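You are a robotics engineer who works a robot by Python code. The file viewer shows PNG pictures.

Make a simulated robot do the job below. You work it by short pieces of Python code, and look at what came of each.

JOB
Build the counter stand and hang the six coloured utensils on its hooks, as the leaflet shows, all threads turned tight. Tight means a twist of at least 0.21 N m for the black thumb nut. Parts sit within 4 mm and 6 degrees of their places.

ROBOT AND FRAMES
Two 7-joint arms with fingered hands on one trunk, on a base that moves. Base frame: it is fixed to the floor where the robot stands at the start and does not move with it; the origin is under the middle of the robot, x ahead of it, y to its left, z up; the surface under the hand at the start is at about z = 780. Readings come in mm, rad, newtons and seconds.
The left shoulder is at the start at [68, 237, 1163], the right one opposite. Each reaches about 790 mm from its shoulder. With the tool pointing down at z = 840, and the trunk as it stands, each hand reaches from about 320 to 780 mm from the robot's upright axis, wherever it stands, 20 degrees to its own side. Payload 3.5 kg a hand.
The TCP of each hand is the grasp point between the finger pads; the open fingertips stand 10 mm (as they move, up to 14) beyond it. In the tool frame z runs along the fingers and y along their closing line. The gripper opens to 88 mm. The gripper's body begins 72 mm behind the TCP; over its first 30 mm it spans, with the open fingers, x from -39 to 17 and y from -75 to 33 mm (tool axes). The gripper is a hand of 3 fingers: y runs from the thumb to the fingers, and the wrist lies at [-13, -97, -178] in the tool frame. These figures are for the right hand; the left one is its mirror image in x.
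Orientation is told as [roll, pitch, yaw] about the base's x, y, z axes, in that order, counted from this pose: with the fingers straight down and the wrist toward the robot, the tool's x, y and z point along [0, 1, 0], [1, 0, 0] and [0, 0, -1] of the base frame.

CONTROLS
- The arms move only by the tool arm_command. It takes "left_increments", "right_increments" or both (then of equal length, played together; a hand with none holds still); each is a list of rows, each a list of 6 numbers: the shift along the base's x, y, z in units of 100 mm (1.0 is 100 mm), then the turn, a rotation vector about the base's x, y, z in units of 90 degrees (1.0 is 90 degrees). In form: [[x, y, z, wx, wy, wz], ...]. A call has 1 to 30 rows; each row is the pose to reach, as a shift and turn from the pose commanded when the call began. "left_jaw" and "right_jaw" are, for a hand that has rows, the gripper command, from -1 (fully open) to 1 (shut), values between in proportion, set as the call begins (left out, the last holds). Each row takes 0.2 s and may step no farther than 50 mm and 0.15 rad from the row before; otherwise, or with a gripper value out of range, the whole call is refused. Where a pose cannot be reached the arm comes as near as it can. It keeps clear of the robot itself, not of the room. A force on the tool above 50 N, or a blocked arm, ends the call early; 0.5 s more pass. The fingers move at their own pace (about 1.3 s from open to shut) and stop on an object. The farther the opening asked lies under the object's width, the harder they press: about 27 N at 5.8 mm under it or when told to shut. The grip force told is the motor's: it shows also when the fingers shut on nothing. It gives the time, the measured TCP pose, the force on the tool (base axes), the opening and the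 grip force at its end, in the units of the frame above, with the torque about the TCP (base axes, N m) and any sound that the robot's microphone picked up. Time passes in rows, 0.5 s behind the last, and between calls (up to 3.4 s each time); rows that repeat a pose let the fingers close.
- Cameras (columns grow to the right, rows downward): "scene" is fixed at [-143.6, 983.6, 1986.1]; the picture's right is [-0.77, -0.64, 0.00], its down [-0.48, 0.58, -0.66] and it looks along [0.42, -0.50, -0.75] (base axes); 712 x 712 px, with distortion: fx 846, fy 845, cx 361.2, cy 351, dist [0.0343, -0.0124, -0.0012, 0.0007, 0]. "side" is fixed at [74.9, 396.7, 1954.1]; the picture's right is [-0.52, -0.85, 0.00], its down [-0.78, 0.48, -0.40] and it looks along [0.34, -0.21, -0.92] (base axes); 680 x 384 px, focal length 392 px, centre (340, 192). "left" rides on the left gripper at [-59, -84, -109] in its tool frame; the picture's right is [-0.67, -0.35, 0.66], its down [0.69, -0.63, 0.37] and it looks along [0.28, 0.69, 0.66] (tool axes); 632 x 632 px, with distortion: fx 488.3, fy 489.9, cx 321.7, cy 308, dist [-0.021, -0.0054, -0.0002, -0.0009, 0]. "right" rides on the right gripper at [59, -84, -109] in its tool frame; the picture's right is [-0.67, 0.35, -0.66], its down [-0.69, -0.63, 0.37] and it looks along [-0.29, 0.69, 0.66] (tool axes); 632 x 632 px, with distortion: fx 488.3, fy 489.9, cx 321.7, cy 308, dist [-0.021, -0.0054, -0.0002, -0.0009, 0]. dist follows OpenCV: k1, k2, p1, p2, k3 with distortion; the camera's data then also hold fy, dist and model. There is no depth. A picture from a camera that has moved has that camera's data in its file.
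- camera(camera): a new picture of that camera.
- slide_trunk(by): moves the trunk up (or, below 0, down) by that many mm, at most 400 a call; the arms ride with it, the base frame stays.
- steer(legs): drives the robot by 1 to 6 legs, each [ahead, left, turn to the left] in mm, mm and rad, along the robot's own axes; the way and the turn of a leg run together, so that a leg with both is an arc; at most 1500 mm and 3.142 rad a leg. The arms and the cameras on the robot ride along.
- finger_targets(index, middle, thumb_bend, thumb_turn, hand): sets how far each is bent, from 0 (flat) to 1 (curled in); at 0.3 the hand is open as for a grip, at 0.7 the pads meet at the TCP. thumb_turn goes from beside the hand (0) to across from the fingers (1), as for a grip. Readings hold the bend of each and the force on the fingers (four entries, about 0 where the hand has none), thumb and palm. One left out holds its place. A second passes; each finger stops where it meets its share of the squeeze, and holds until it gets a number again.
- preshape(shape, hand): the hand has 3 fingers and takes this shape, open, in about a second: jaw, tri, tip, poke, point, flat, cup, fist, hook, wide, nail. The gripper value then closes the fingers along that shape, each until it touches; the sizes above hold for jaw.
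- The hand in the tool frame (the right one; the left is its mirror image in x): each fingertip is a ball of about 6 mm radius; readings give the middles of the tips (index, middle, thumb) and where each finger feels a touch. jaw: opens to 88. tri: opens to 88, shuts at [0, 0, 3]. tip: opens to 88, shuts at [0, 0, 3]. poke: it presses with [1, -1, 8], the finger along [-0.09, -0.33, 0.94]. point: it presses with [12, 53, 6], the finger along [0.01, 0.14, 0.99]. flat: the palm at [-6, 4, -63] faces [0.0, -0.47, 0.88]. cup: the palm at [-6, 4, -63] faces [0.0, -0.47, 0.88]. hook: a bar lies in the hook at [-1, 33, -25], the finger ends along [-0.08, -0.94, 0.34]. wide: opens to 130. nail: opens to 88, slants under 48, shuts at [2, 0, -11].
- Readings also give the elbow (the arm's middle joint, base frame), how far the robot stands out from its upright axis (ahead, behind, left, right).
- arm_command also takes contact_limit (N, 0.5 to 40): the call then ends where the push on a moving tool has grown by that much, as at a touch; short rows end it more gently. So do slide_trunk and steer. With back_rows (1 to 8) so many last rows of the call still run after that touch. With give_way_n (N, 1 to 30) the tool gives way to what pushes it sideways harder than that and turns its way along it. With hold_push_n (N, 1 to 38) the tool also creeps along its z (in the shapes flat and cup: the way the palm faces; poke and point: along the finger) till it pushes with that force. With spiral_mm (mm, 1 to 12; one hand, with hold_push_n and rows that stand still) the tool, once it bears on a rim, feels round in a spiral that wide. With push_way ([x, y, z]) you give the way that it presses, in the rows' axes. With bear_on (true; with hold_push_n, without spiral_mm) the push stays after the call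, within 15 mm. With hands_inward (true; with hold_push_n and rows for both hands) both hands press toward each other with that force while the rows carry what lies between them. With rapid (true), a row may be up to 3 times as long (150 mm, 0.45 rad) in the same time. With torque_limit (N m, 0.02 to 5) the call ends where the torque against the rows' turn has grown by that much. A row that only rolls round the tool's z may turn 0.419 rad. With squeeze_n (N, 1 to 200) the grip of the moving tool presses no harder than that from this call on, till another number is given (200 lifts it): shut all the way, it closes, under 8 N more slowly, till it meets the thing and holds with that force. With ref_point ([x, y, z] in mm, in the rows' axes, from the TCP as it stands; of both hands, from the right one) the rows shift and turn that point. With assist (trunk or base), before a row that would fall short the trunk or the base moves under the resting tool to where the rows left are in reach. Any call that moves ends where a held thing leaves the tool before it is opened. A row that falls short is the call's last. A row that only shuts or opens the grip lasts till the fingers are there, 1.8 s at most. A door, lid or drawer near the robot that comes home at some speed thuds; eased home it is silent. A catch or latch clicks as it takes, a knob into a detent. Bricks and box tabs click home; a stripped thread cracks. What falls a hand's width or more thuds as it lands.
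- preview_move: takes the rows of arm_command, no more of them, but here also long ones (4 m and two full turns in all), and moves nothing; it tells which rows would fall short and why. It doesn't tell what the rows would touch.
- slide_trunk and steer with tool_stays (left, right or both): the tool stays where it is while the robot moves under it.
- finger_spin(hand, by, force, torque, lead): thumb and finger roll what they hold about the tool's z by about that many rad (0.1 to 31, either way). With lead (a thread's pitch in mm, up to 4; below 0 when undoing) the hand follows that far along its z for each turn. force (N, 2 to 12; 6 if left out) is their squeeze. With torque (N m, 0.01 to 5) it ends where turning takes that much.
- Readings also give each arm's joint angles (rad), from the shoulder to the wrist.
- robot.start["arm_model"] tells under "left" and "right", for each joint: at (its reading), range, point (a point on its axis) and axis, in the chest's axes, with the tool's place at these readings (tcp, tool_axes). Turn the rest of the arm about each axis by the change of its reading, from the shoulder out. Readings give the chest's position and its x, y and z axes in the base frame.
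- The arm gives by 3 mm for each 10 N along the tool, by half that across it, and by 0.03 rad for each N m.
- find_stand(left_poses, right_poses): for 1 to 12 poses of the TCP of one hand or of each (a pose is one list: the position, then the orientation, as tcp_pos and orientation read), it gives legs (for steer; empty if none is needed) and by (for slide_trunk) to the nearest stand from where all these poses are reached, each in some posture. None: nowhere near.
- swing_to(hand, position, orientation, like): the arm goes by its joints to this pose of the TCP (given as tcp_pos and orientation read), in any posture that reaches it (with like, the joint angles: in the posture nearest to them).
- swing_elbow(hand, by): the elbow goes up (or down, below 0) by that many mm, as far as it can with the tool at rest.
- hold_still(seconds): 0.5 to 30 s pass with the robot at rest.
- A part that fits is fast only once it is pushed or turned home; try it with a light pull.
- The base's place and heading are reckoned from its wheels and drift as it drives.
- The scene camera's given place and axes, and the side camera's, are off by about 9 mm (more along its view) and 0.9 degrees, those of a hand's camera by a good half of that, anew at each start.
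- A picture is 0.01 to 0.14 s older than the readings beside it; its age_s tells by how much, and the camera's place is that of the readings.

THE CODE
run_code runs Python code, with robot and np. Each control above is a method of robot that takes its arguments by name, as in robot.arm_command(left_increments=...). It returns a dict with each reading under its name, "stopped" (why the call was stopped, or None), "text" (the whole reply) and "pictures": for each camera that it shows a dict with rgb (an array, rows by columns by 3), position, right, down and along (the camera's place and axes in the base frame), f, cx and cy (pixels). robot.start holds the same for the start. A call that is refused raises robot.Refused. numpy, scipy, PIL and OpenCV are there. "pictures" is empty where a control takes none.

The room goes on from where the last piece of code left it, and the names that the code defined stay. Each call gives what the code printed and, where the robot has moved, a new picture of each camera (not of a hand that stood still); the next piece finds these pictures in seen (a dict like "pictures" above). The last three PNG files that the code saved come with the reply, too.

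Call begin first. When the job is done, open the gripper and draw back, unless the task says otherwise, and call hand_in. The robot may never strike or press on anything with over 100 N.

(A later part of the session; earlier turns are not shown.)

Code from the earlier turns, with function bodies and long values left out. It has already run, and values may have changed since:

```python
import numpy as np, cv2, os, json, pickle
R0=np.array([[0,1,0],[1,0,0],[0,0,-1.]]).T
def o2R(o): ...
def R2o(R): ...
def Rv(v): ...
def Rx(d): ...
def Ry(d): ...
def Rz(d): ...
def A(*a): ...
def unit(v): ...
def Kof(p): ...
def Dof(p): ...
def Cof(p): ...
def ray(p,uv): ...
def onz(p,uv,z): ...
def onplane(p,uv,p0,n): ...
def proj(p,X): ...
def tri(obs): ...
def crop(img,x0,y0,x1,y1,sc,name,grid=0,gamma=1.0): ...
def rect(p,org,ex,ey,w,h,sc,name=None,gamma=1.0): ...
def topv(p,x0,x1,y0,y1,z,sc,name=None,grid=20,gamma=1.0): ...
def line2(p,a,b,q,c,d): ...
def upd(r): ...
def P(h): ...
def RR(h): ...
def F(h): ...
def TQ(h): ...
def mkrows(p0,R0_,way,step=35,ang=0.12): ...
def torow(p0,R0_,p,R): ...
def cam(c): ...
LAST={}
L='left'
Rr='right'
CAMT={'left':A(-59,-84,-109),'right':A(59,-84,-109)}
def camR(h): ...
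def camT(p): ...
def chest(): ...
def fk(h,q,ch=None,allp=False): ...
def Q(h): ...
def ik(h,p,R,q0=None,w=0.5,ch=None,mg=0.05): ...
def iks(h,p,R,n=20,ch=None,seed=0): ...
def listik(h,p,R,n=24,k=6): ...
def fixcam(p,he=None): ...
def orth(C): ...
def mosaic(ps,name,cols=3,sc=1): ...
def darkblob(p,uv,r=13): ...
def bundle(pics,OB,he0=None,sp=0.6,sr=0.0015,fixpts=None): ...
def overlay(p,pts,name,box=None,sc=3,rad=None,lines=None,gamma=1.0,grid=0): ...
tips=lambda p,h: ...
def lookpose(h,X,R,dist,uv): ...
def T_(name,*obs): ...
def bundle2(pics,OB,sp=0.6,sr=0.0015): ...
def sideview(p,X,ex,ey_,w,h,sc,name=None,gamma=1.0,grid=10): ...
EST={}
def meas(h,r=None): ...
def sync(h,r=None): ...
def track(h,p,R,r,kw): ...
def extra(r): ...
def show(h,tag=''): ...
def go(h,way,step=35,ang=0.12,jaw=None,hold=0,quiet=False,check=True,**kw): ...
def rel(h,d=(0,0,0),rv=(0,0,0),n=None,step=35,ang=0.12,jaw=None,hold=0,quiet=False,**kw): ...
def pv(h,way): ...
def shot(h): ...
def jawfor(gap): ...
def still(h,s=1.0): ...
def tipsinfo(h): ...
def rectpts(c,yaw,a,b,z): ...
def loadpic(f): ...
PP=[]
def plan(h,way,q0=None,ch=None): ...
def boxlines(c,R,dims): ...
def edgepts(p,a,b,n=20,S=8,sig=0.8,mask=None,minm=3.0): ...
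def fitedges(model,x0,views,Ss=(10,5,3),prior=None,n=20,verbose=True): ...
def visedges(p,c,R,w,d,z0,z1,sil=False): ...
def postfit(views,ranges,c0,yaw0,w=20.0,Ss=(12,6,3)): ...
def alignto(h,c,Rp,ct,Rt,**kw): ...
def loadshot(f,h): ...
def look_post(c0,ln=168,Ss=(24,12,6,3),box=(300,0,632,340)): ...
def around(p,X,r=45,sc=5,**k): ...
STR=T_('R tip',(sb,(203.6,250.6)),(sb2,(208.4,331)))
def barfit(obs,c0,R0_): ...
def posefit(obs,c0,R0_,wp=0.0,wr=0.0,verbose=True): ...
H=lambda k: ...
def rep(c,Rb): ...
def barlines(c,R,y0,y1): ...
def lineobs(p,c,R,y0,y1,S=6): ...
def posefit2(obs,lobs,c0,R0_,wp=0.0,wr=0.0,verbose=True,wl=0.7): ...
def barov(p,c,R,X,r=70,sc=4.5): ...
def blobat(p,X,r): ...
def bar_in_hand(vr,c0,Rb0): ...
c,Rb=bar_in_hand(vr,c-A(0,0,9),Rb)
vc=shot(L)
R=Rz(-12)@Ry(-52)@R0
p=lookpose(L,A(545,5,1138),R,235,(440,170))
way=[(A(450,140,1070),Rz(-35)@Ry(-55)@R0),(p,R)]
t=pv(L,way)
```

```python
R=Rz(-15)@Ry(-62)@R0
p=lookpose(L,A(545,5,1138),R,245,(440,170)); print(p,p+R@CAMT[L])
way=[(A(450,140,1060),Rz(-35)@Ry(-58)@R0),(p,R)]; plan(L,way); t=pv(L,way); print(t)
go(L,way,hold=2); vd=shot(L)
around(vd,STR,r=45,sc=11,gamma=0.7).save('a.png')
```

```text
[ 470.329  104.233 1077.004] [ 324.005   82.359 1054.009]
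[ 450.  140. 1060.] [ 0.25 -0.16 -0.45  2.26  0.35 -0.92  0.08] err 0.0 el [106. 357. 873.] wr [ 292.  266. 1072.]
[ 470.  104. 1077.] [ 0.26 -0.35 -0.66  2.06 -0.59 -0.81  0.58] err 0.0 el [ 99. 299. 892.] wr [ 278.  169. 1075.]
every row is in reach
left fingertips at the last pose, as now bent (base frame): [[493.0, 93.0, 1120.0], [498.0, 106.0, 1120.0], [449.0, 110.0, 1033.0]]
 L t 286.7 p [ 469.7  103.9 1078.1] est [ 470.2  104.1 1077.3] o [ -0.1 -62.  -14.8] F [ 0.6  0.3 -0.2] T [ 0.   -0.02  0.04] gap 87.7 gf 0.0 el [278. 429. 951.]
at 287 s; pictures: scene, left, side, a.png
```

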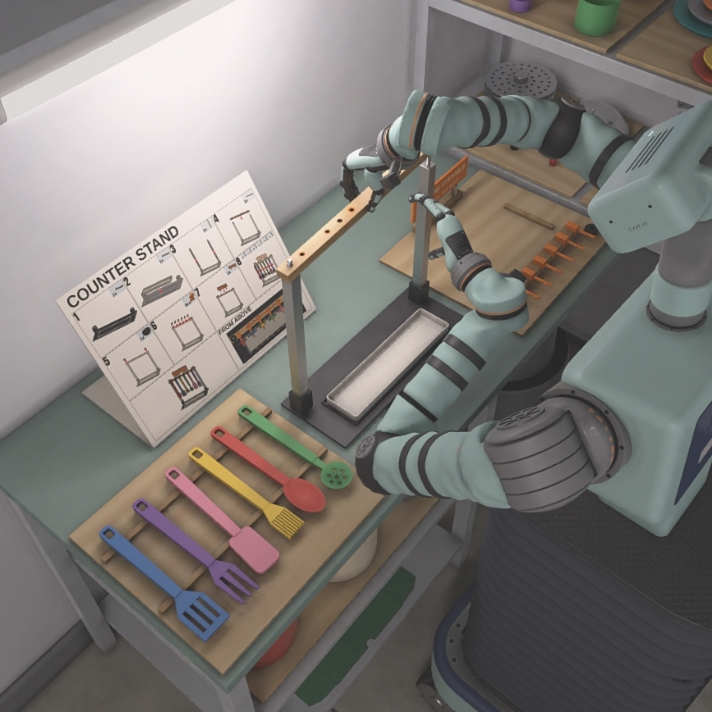

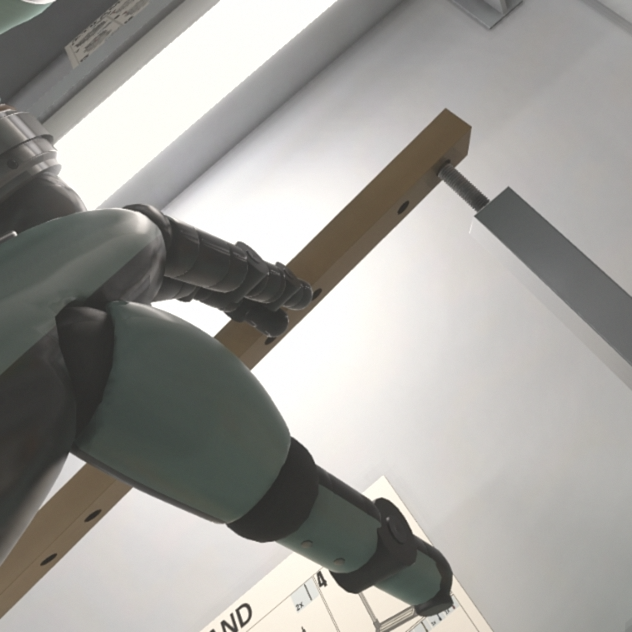

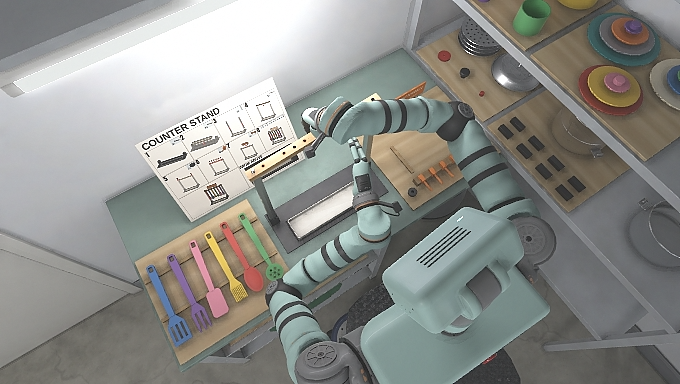

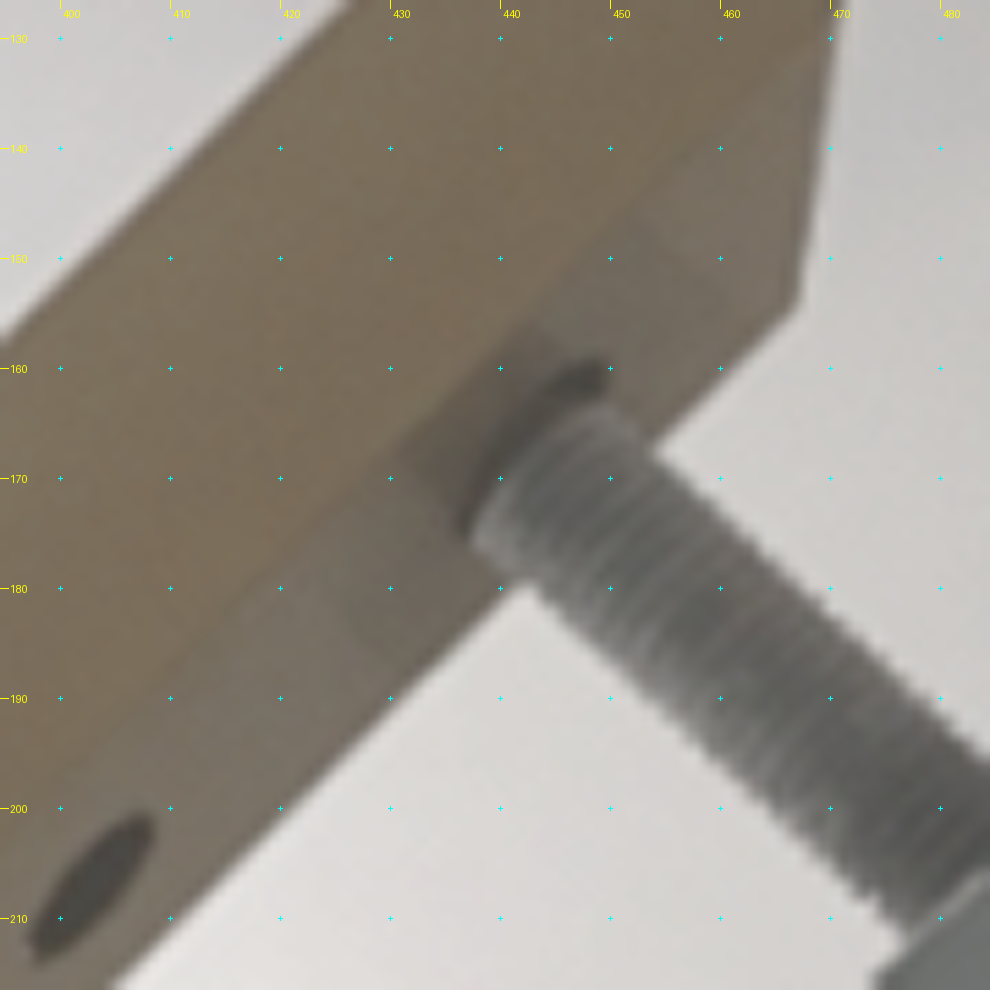

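```python
def holes_auto(p,c0,R0_,ks,rad=4.0):
    """find dark holes near the predicted places"""
    out=[]
    g=cv2.GaussianBlur(p['rgb'][...,0].astype(np.float32),(0,0),2.0)
    for k in ks:
        X=c0+R0_@H(k); uv=proj(p,X); s=488/np.linalg.norm(X-p['position']); r=int(rad*s*1.8+2)
        u,v=int(uv[0]),int(uv[1])
        if not(r<u<632-r and r<v<632-r): continue
        gg=cv2.GaussianBlur(g,(0,0),rad*s*0.35)-cv2.GaussianBlur(g,(0,0),rad*s*1.1)
        q=max(3,int(r*0.7)); w=gg[v-q:v+q+1,u-q:u+q+1]; i,j=np.unravel_index(np.argmin(w),w.shape)
        cc,n=darkblob(p,(u-q+j,v-q+i),r)
        if n: out.append((p,H(k),cc))
    return out
def bar_in_hand(vr,c0,Rb0):
    oR=holes_auto(vr,c0,Rb0,(2,3,4,7))
    c,R=posefit2(oR,[],c0,Rb0,wr=0.05,verbose=False)
    for S in (8,3): c,R=posefit2(oR,lineobs(vr,c,R,20,100,S),c,R,verbose=(S==3))
    rep(c,R); return c,R
vr=shot(Rr)
oR=[(vr,H(k),darkblob(vr,uv,r)[0]) for k,uv,r in [(2,(91,187),26),(3,(187,271),24),(4,(274,345),22),(7,(541,573),14)]]
c,Rb=posefit2(oR,[],A(540.5,177,1141),Rx(-4)@Rz(2),wr=0.05)
c,Rb=bar_in_hand(vr,c,Rb)
```

```text
res pts [-0.1  0.1  0.3 -0.3 -0.1  0.1 -0.   0. ] lines med  c [ 539.9  175.9 1141.1] rot [-4.19  0.07  2.  ]
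res pts [ 0.4  0.3  0.2 -0.5 -0.4 -0.3  0.  -0.1] lines med 0.13 c [ 540.1  175.9 1140.9] rot [-4.35  0.83  1.85]
   L [ 534.2  345.9 1112. ] R [ 545.5    3.5 1137.9]
at 287 s; pictures: none, as the robot has not moved
```

```python
def barto(c,Rb,Lh,Rh,**kw):
    ey_=unit(Lh-Rh); ex_=unit(np.cross(ey_,[0,0,1])); ez_=np.cross(ex_,ey_); Rt=np.c_[ex_,ey_,ez_]
    ct=(Lh+Rh)/2+Rt@A(0,0,16)
    r=alignto(Rr,c,Rb,ct,Rt,**kw); return ct,Rt
ct,Rt=barto(c,Rb,A(534,347.5,1132),A(545.6,4,1139.7),step=2.5,ang=0.012,hold=2)
vr=shot(Rr); c,Rb=bar_in_hand(vr,ct,Rt); tipsinfo(Rr)
vd=shot(L); around(vd,STR,r=45,sc=11,gamma=0.7).save('a.png')
```

```text
R t 288.1 p [ 539.4  177.7 1146.2] est [ 539.9  178.5 1146.7] o [ 3.8 -1.6  1.8] F [-0.5 -0.4 -1.5] T [-0.01  0.01 -0.03] gap 17.7 gf 20.1 el [ 366. -102. 1208.] 
res pts [-0.   0.1  0.3 -0.3 -0.1 -0.  -0.  -0. ] lines med 0.07 c [ 539.3  175.7 1151.5] rot [-0.76  0.39  1.93]
   L [ 533.4  347.2 1133.3] R [ 545.     3.8 1137.8]
   tips [[4.7, 13.8, 3.1], [-8.6, 15.2, 3.6], [-1.2, -15.6, 2.5]] ff [11.3, 7.8, 0.1, 0.0, 19.1, 0.0] bend [0.62, 0.62, 0.6, 1.0]
at 288 s; pictures: scene, right, side, a.png
```

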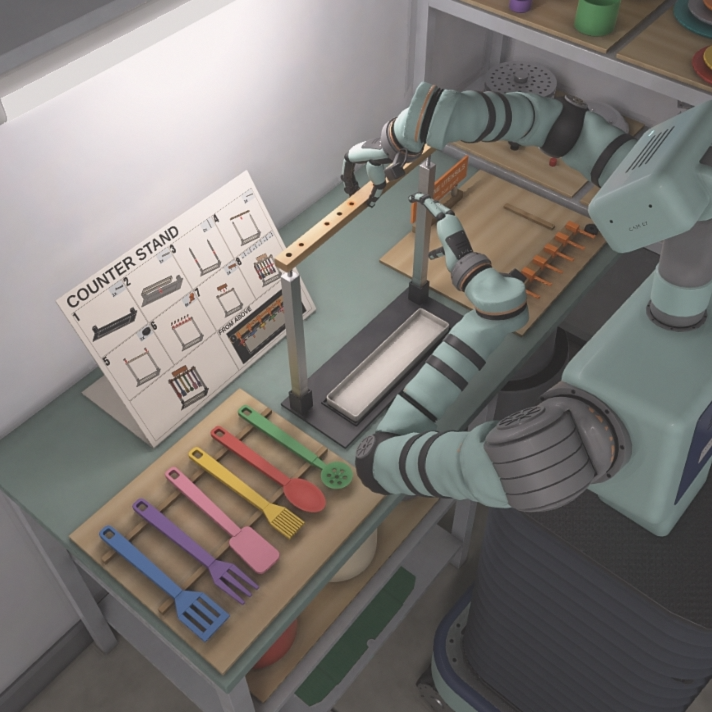

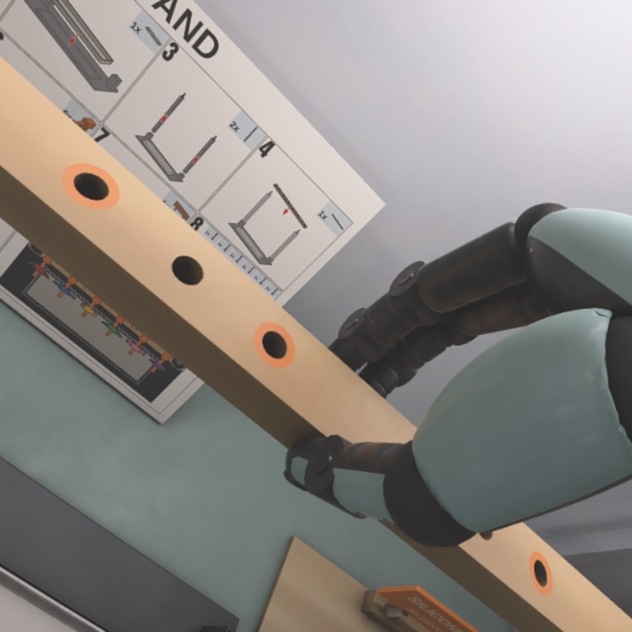

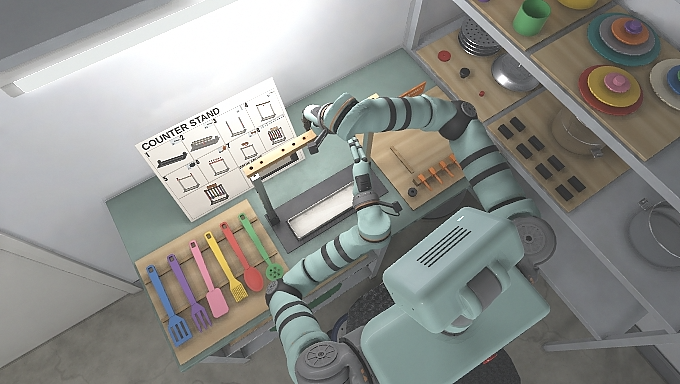

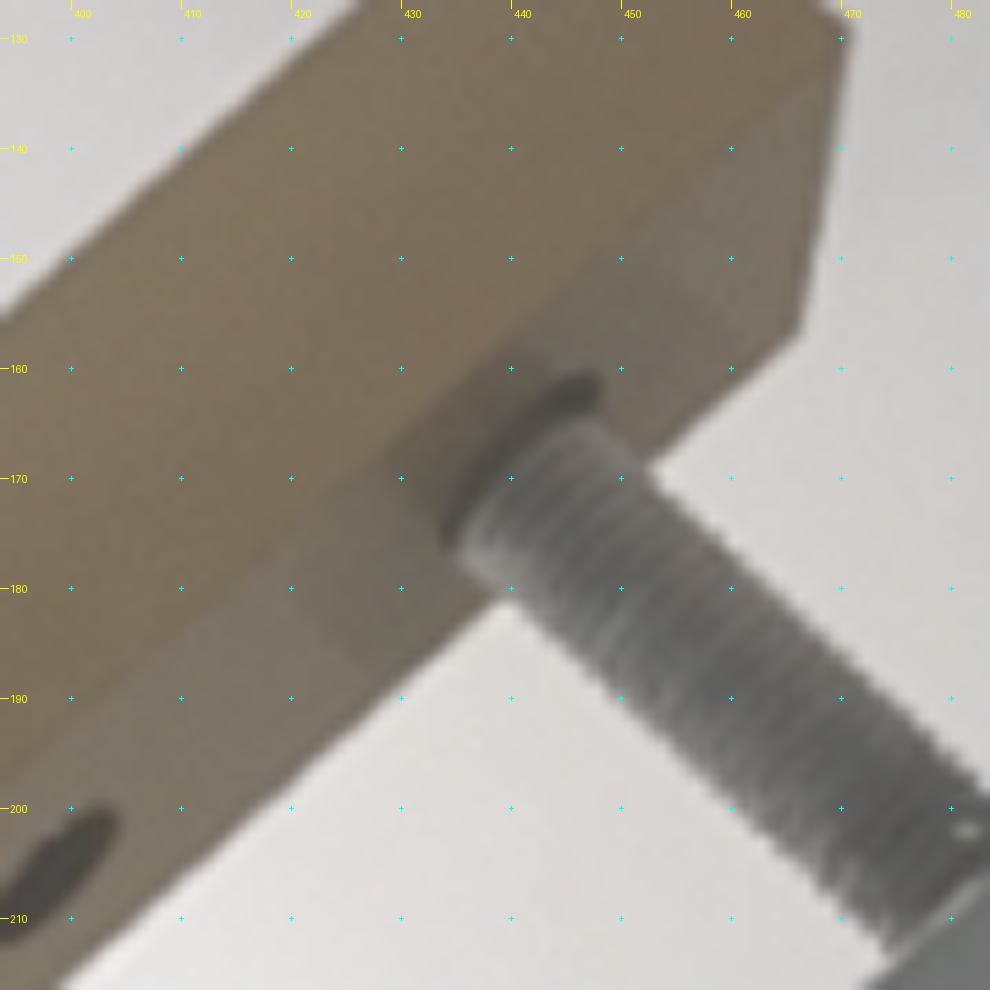

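```python
rel(Rr,(0,0,0),rv=(-0.6,0,0),ref_point=[-6,168,0],n=2,hold=2)
vd=shot(L); vr=shot(Rr); c,Rb=bar_in_hand(vr,c+A(0,0,1.8),Rx(-0.6)@Rb)
R=Rz(-62)@Ry(-62)@R0
p=lookpose(L,A(545,5,1138),R,260,(440,170)); print(p,p+R@CAMT[L])
way=[(A(470,140,1050),Rz(-38)@Ry(-62)@R0),(p+A(0,0,-25),R)]; plan(L,way); t=pv(L,way); print(t)
```

```text
R t 289.0 p [ 539.7  178.5 1147.4] est [ 539.9  178.5 1148.2] o [ 3.5 -1.8  1.7] F [-1.8  0.6 -0.4] T [0.03 0.04 0.01] gap 17.7 gf 19.5 el [ 363. -102. 1206.] 
res pts [-0.5 -0.1  0.4 -0.2  0.2  0.3  0.  -0.1] lines med 0.13 c [ 539.3  175.4 1153.2] rot [1.95 0.58 2.08]
   L [ 532.9  347.5 1143.1] R [ 545.3    4.3 1131.3]
[ 561.061  140.289 1072.031] [ 445.271  232.386 1049.036]
[ 470.  140. 1050.] [ 0.88  0.68 -1.05  2.2  -0.31 -0.97  1.69] err 0.0 el [ 276.  555. 1003.] wr [ 318.  275. 1048.]
[ 561.  140. 1047.] [ 0.93  0.64 -0.8   1.64 -0.62  0.15  1.59] err 0.0 el [ 292.  542. 1014.] wr [ 477.  325. 1045.]
every row is in reach
left fingertips at the last pose, as now bent (base frame): [[568.0, 116.0, 1090.0], [581.0, 121.0, 1090.0], [551.0, 160.0, 1003.0]]
at 289 s; pictures: scene, side
```

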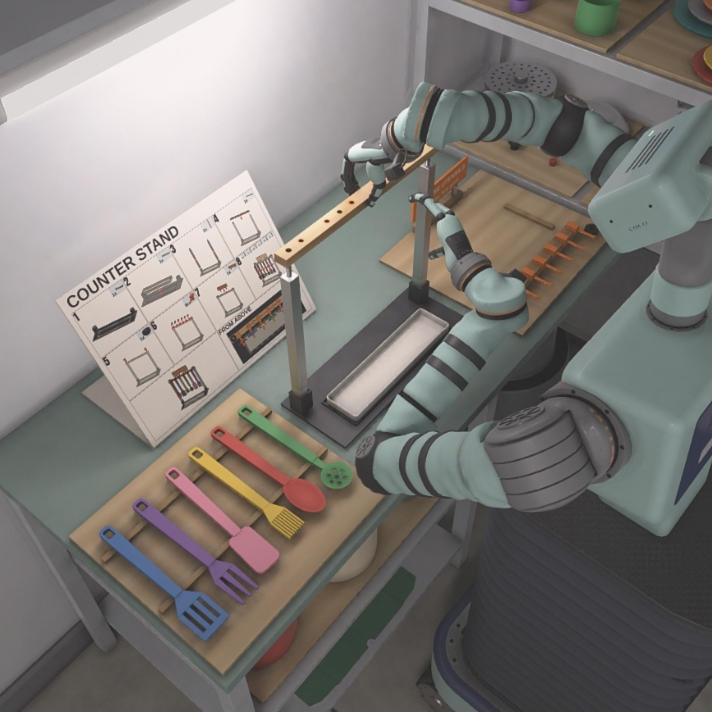

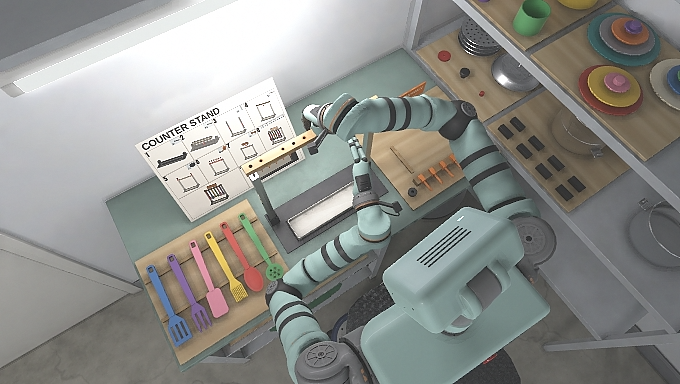

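```python
a=overlay(vr,[c+Rb@H(k) for k in (2,3,4,7)],None,None,1,lines=barlines(c,Rb,-120,110))
b=around(vd,STR,r=45,sc=7,gamma=0.7).resize((632,632))
mosaic([a,b],'a.png',2); tipsinfo(Rr)
crop(cam('scene'),255,220,335,300,8,'b.png')
```

```text
tips [[4.7, 13.8, 3.1], [-8.6, 15.2, 3.6], [-1.2, -15.6, 2.5]] ff [11.5, 7.5, 0.0, 0.0, 19.0, 0.0] bend [0.62, 0.62, 0.6, 1.0]
at 289 s; pictures: a.png, b.png
```

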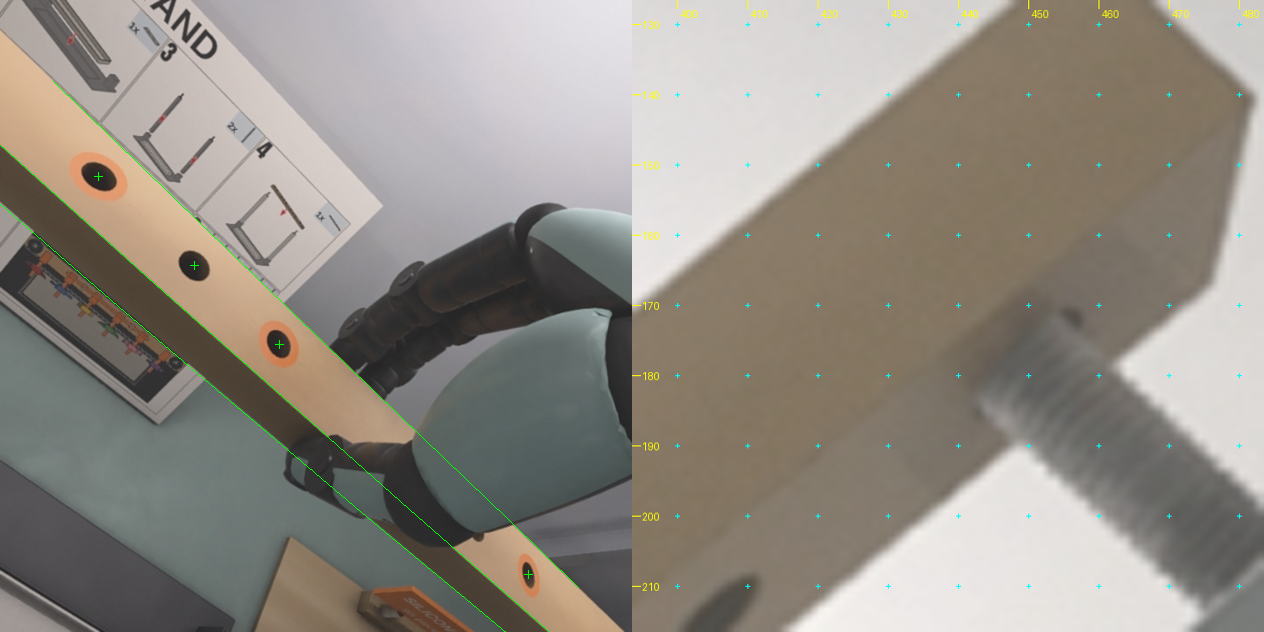

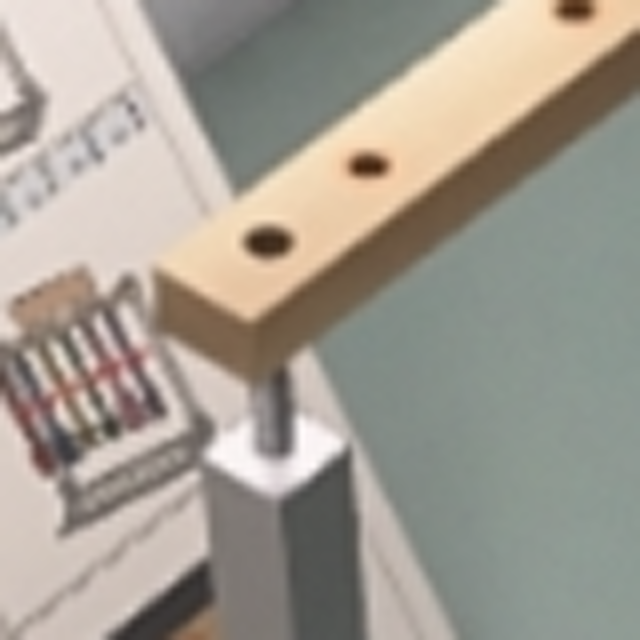

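```python
rel(Rr,(0,-0.1,0),rv=(-1.8,0,-0.08),ref_point=[6,-174,-12],n=6,hold=2)
vr=shot(Rr); c,Rb=bar_in_hand(vr,c-A(0,0,5),Rx(-1.8)@Rb)
crop(cam('scene'),255,220,335,300,6,'b.png')
```

```text
R t 290.7 p [ 540.9  177.9 1143.1] est [ 540.3  178.5 1142.8] o [ 1.7 -1.8  1.8] F [-0.4 -0.4 -1.2] T [ 0.02 -0.01 -0.03] gap 17.7 gf 20.2 el [ 364.  -98. 1201.] 
res pts [ 0.3  0.1  0.3 -0.4 -0.2 -0.3  0.  -0. ] lines med 0.16 c [ 540.5  175.2 1148.1] rot [ 1.71 -0.22  1.6 ]
   L [ 535.7  347.3 1137.2] R [ 545.4    4.  1127. ]
at 291 s; pictures: scene, right, side, b.png
```

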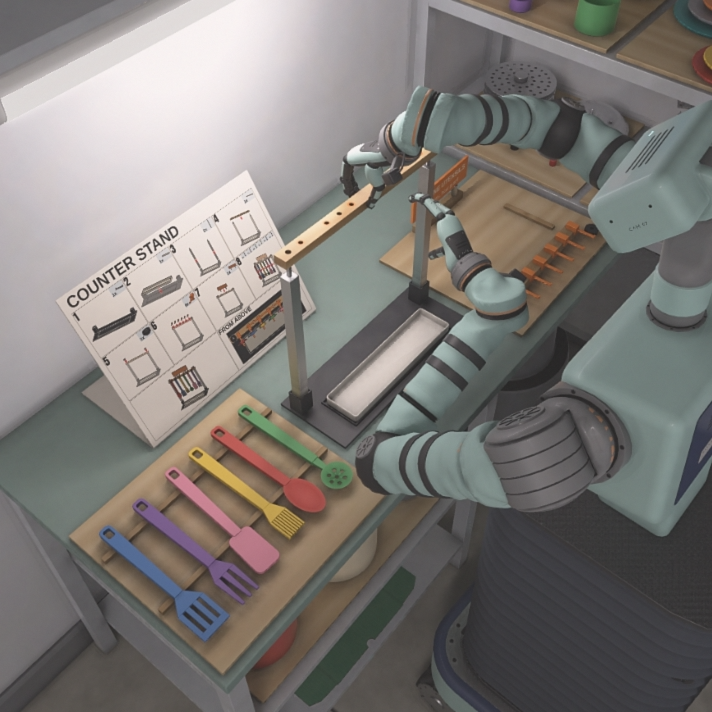

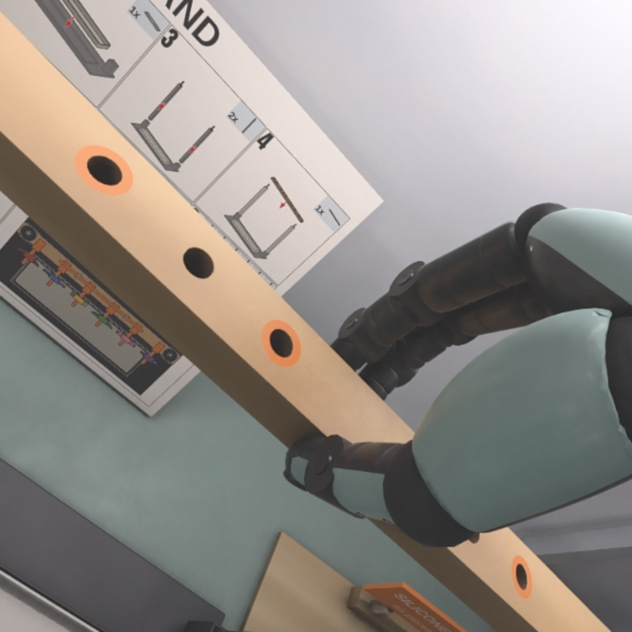

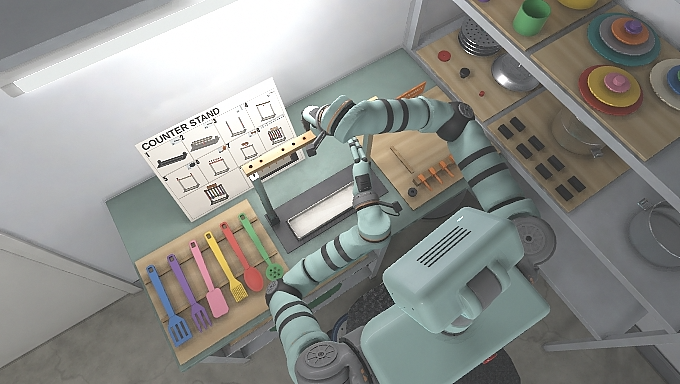

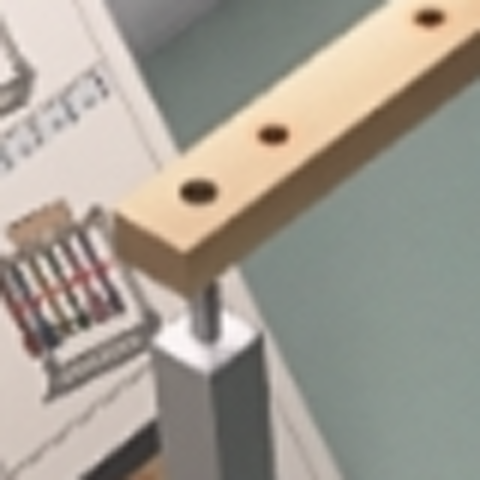

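```python
rel(Rr,(0,0.2,0),rv=(0,0,0.36),ref_point=[5,-174,-12],n=4,hold=2)
vr=shot(Rr); c,Rb=bar_in_hand(vr,c,Rb)
crop(cam('scene'),255,220,335,300,6,'b.png')
```

```text
R t 292.0 p [ 540.9  177.9 1143.1] est [ 539.6  178.5 1142.9] o [ 1.7 -1.8  1.8] F [-0.3  1.  -1.2] T [ 0.02 -0.02  0.  ] gap 17.7 gf 20.2 el [ 364.  -98. 1201.] 
res pts [ 0.3  0.2  0.3 -0.5 -0.3 -0.3  0.  -0. ] lines med 0.14 c [ 540.2  175.2 1148.1] rot [ 1.69 -0.31  1.58]
   L [ 535.5  347.3 1137.2] R [ 545.     4.  1127.1]
at 292 s; pictures: scene, side, b.png
```

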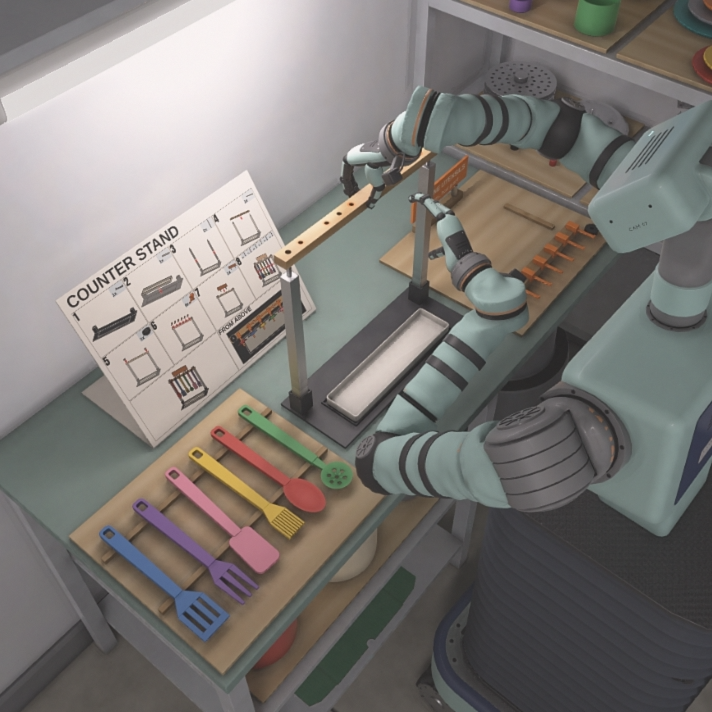

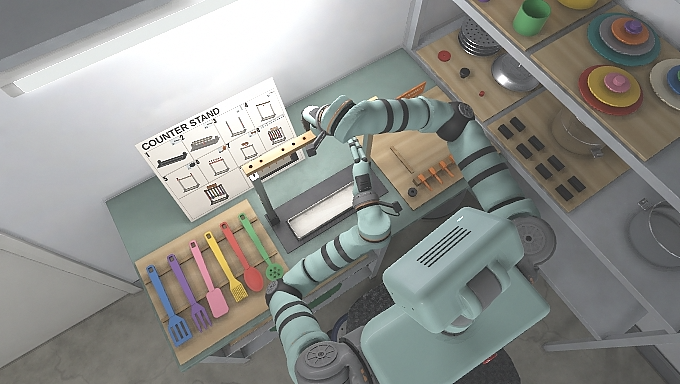

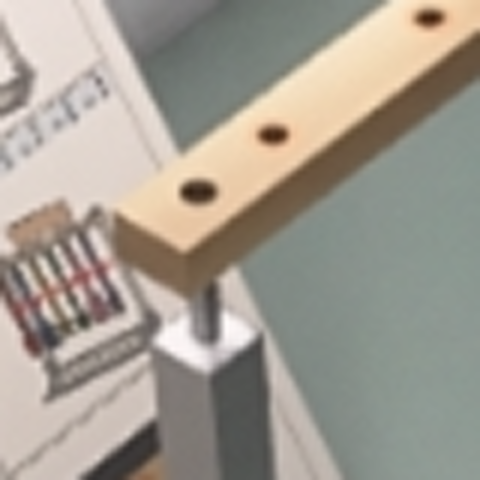

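```python
def rows_cmd(h,pts,quiet=False,jaw=None,**kw):
    """pts: list of (dx,dy,dz,rx,ry,rz) in mm and degrees"""
    rows=[[p[0]/100,p[1]/100,p[2]/100,p[3]/90,p[4]/90,p[5]/90] for p in pts]
    a={h+'_increments':rows}
    if jaw is not None: a[h+'_jaw']=jaw
    r=upd(robot.arm_command(**a,**kw)); LAST.update(r['pictures'])
    p0,R0_=EST[h]; d=np.array(pts[-1][:3],float); rv=np.radians(pts[-1][3:]); rp=np.array(kw.get('ref_point',(0,0,0)),float)
    track(h,p0+d+rp-Rv(rv)@rp,Rv(rv)@R0_,r,kw)
    if not quiet or r['stopped']: show(h); extra(r)
    return r
pts=[]
for t in np.linspace(0,2*np.pi,13)[1:]:
    dx=-1.0*np.sin(t)*1.3; dy=1.6*np.sin(t+np.pi/2)*min(1,t/1.5)
    pts.append((dx,dy,-0.5,0,0,-np.degrees(dx/174)))
pts+=[(0,0,-0.5,0,0,0)]*2
rows_cmd(Rr,pts)
vr=shot(Rr); c,Rb=bar_in_hand(vr,c,Rb)
crop(cam('scene'),255,220,335,300,6,'b.png')
```

```text
R t 295.0 p [ 538.   178.7 1144.2] est [ 539.2  178.5 1142.8] o [ 1.5 -1.7  2.2] F [-0.4 -0.2 -1.1] T [0.02 0.   0.01] gap 17.7 gf 20.1 el [ 367.  -97. 1206.] 
res pts [ 0.5  0.4  0.2 -0.6 -0.4 -0.4  0.  -0. ] lines med 0.13 c [ 538.9  175.9 1148.1] rot [ 0.02 -0.33  1.69]
   L [ 533.9  347.6 1132.1] R [ 544.     4.2 1132. ]
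at 295 s; pictures: scene, side, b.png
```

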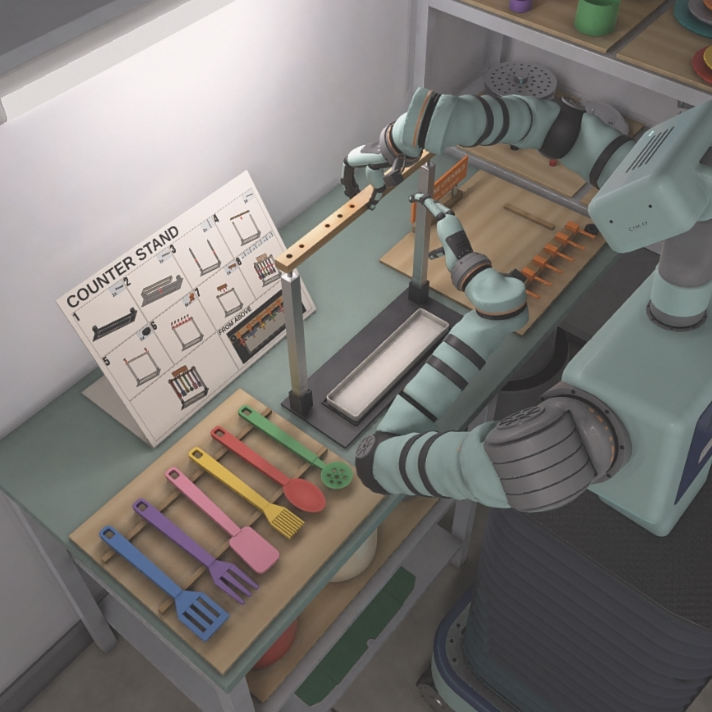

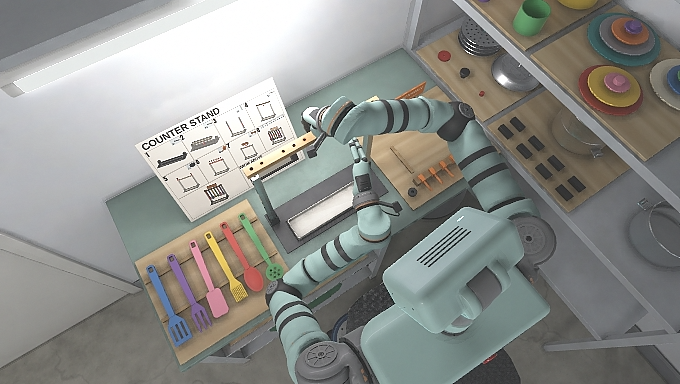

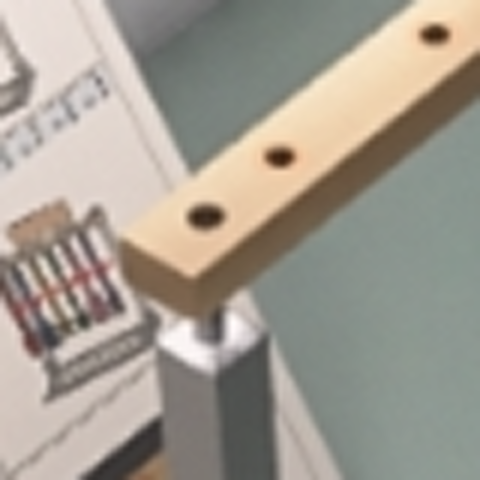

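```python
r=rel(Rr,(0,0,-12),n=6,contact_limit=4)
vr=shot(Rr); c,Rb=bar_in_hand(vr,c-A(0,0,12),Rb)
r=rel(Rr,(0,0,-19),n=10,contact_limit=6)
vr=shot(Rr); c,Rb=bar_in_hand(vr,c-A(0,0,12),Rb)
vd=shot(L); around(vd,STR-A(0,0,25),r=70,sc=5,gamma=0.7).save('a.png')
crop(cam('scene'),255,230,335,310,6,'b.png')
```

```text
R t 296.5 p [ 539.5  178.9 1130.3] est [ 539.3  178.6 1130.7] o [ 1.5 -1.7  2.2] F [ 0.   0.7 -1.3] T [ 0.02 -0.01 -0.02] gap 17.7 gf 20.4 el [ 366.  -95. 1195.] 
res pts [-0.2  0.   0.4 -0.3  0.   0.1  0.1 -0.1] lines med 0.05 c [ 539.   176.  1135.5] rot [0.25 0.37 2.03]
   L [ 532.8  347.8 1120.3] R [ 545.     4.4 1118.7]
 R t 298.9 p [ 539.6  178.1 1118.2] est [ 539.6  178.1 1118.2] o [ 1.5 -1.7  2.1] F [-0.1 -0.1  0.8] T [ 0.03 -0.02 -0.06] gap 18.5 gf 20.1 el [ 363. -101. 1190.] STOP: stopped in row 10 (right hand): the force on the tool changed by as much as was asked; the commanded pose now lies on the row's line, as far along as 
res pts [ 0.1  0.2  0.3 -0.4 -0.2 -0.2  0.  -0. ] lines med 0.06 c [ 539.4  175.5 1123.5] rot [-0.03  0.49  2.02]
   L [ 533.2  347.2 1107.5] R [ 545.3    3.8 1107.6]
at 299 s; pictures: scene, right, side, a.png, b.png
```

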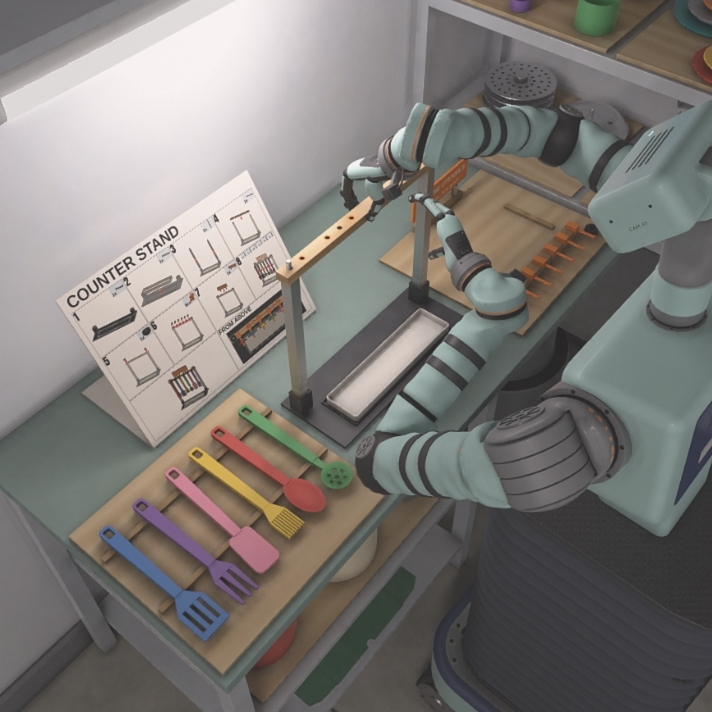

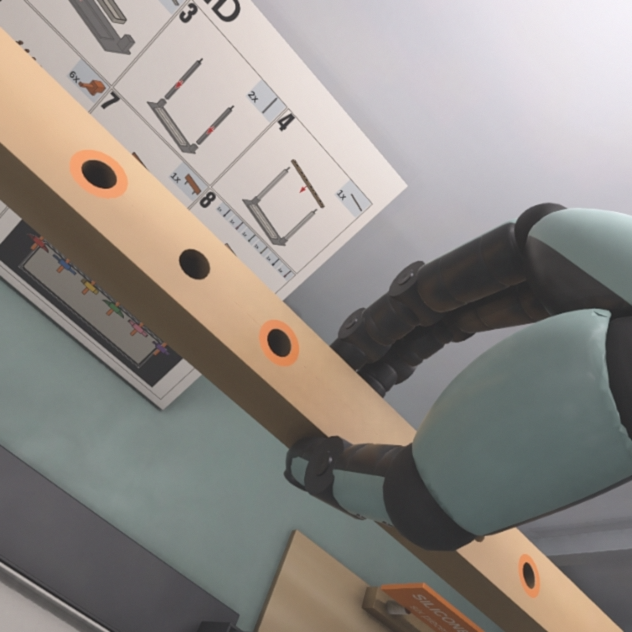

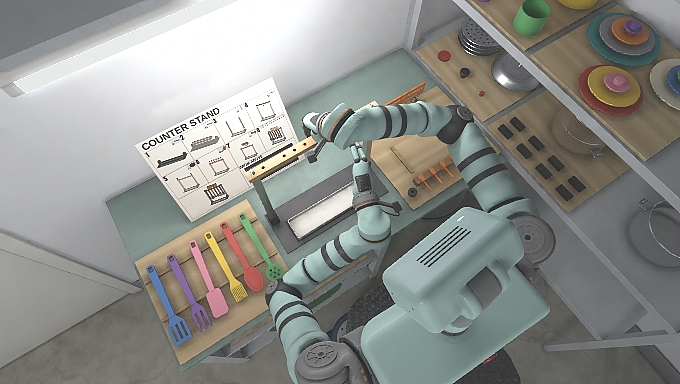

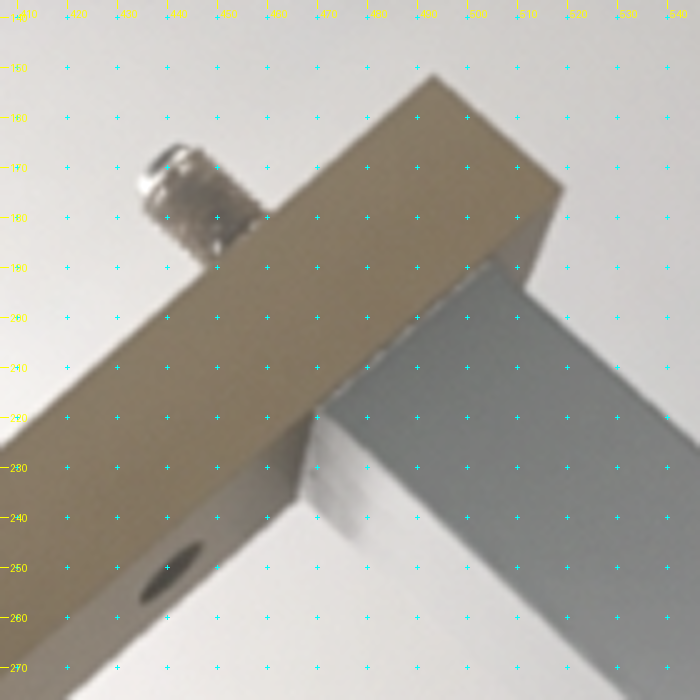

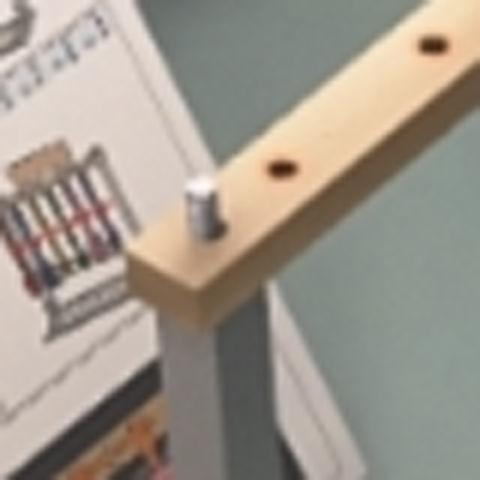

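```python
rel(Rr,(0,0,0.5),jaw=jawfor(50),hold=3,quiet=True); rel(Rr,(0,0,70),quiet=True)
way=[(A(440,170,1070),Rz(-35)@Ry(-55)@R0),(A(430,290,1100),Rz(-58)@Ry(-35)@R0),(A(440,400,1200),Rz(-45)@Ry(-15)@R0)]
go(L,way)
T_('nut1 hole',(PP[2],(112.5,296)),(PP[0],(-1,296))) 
a=topv(PP[2],340,440,-200,-50,803,6,None,grid=10,gamma=0.7); b=topv(PP[1],340,440,-430,-280,803,6,None,grid=10,gamma=0.7)
mosaic([a,b],'a.png',1)
```

```text
L t 305.8 p [ 441.5  399.1 1200.4] est [ 440.4  399.8 1200.1] o [  0.1 -15.1 -44.8] F [ 0.3 -0.4  0.2] T [ 0.02 -0.01 -0.02] gap 87.7 gf 0.1 el [ 132.  690. 1296.] 
nut1 hole [387.7 -74.2 787.1] [2.1, 2.2]
at 306 s; pictures: scene, right, left, side, a.png
```

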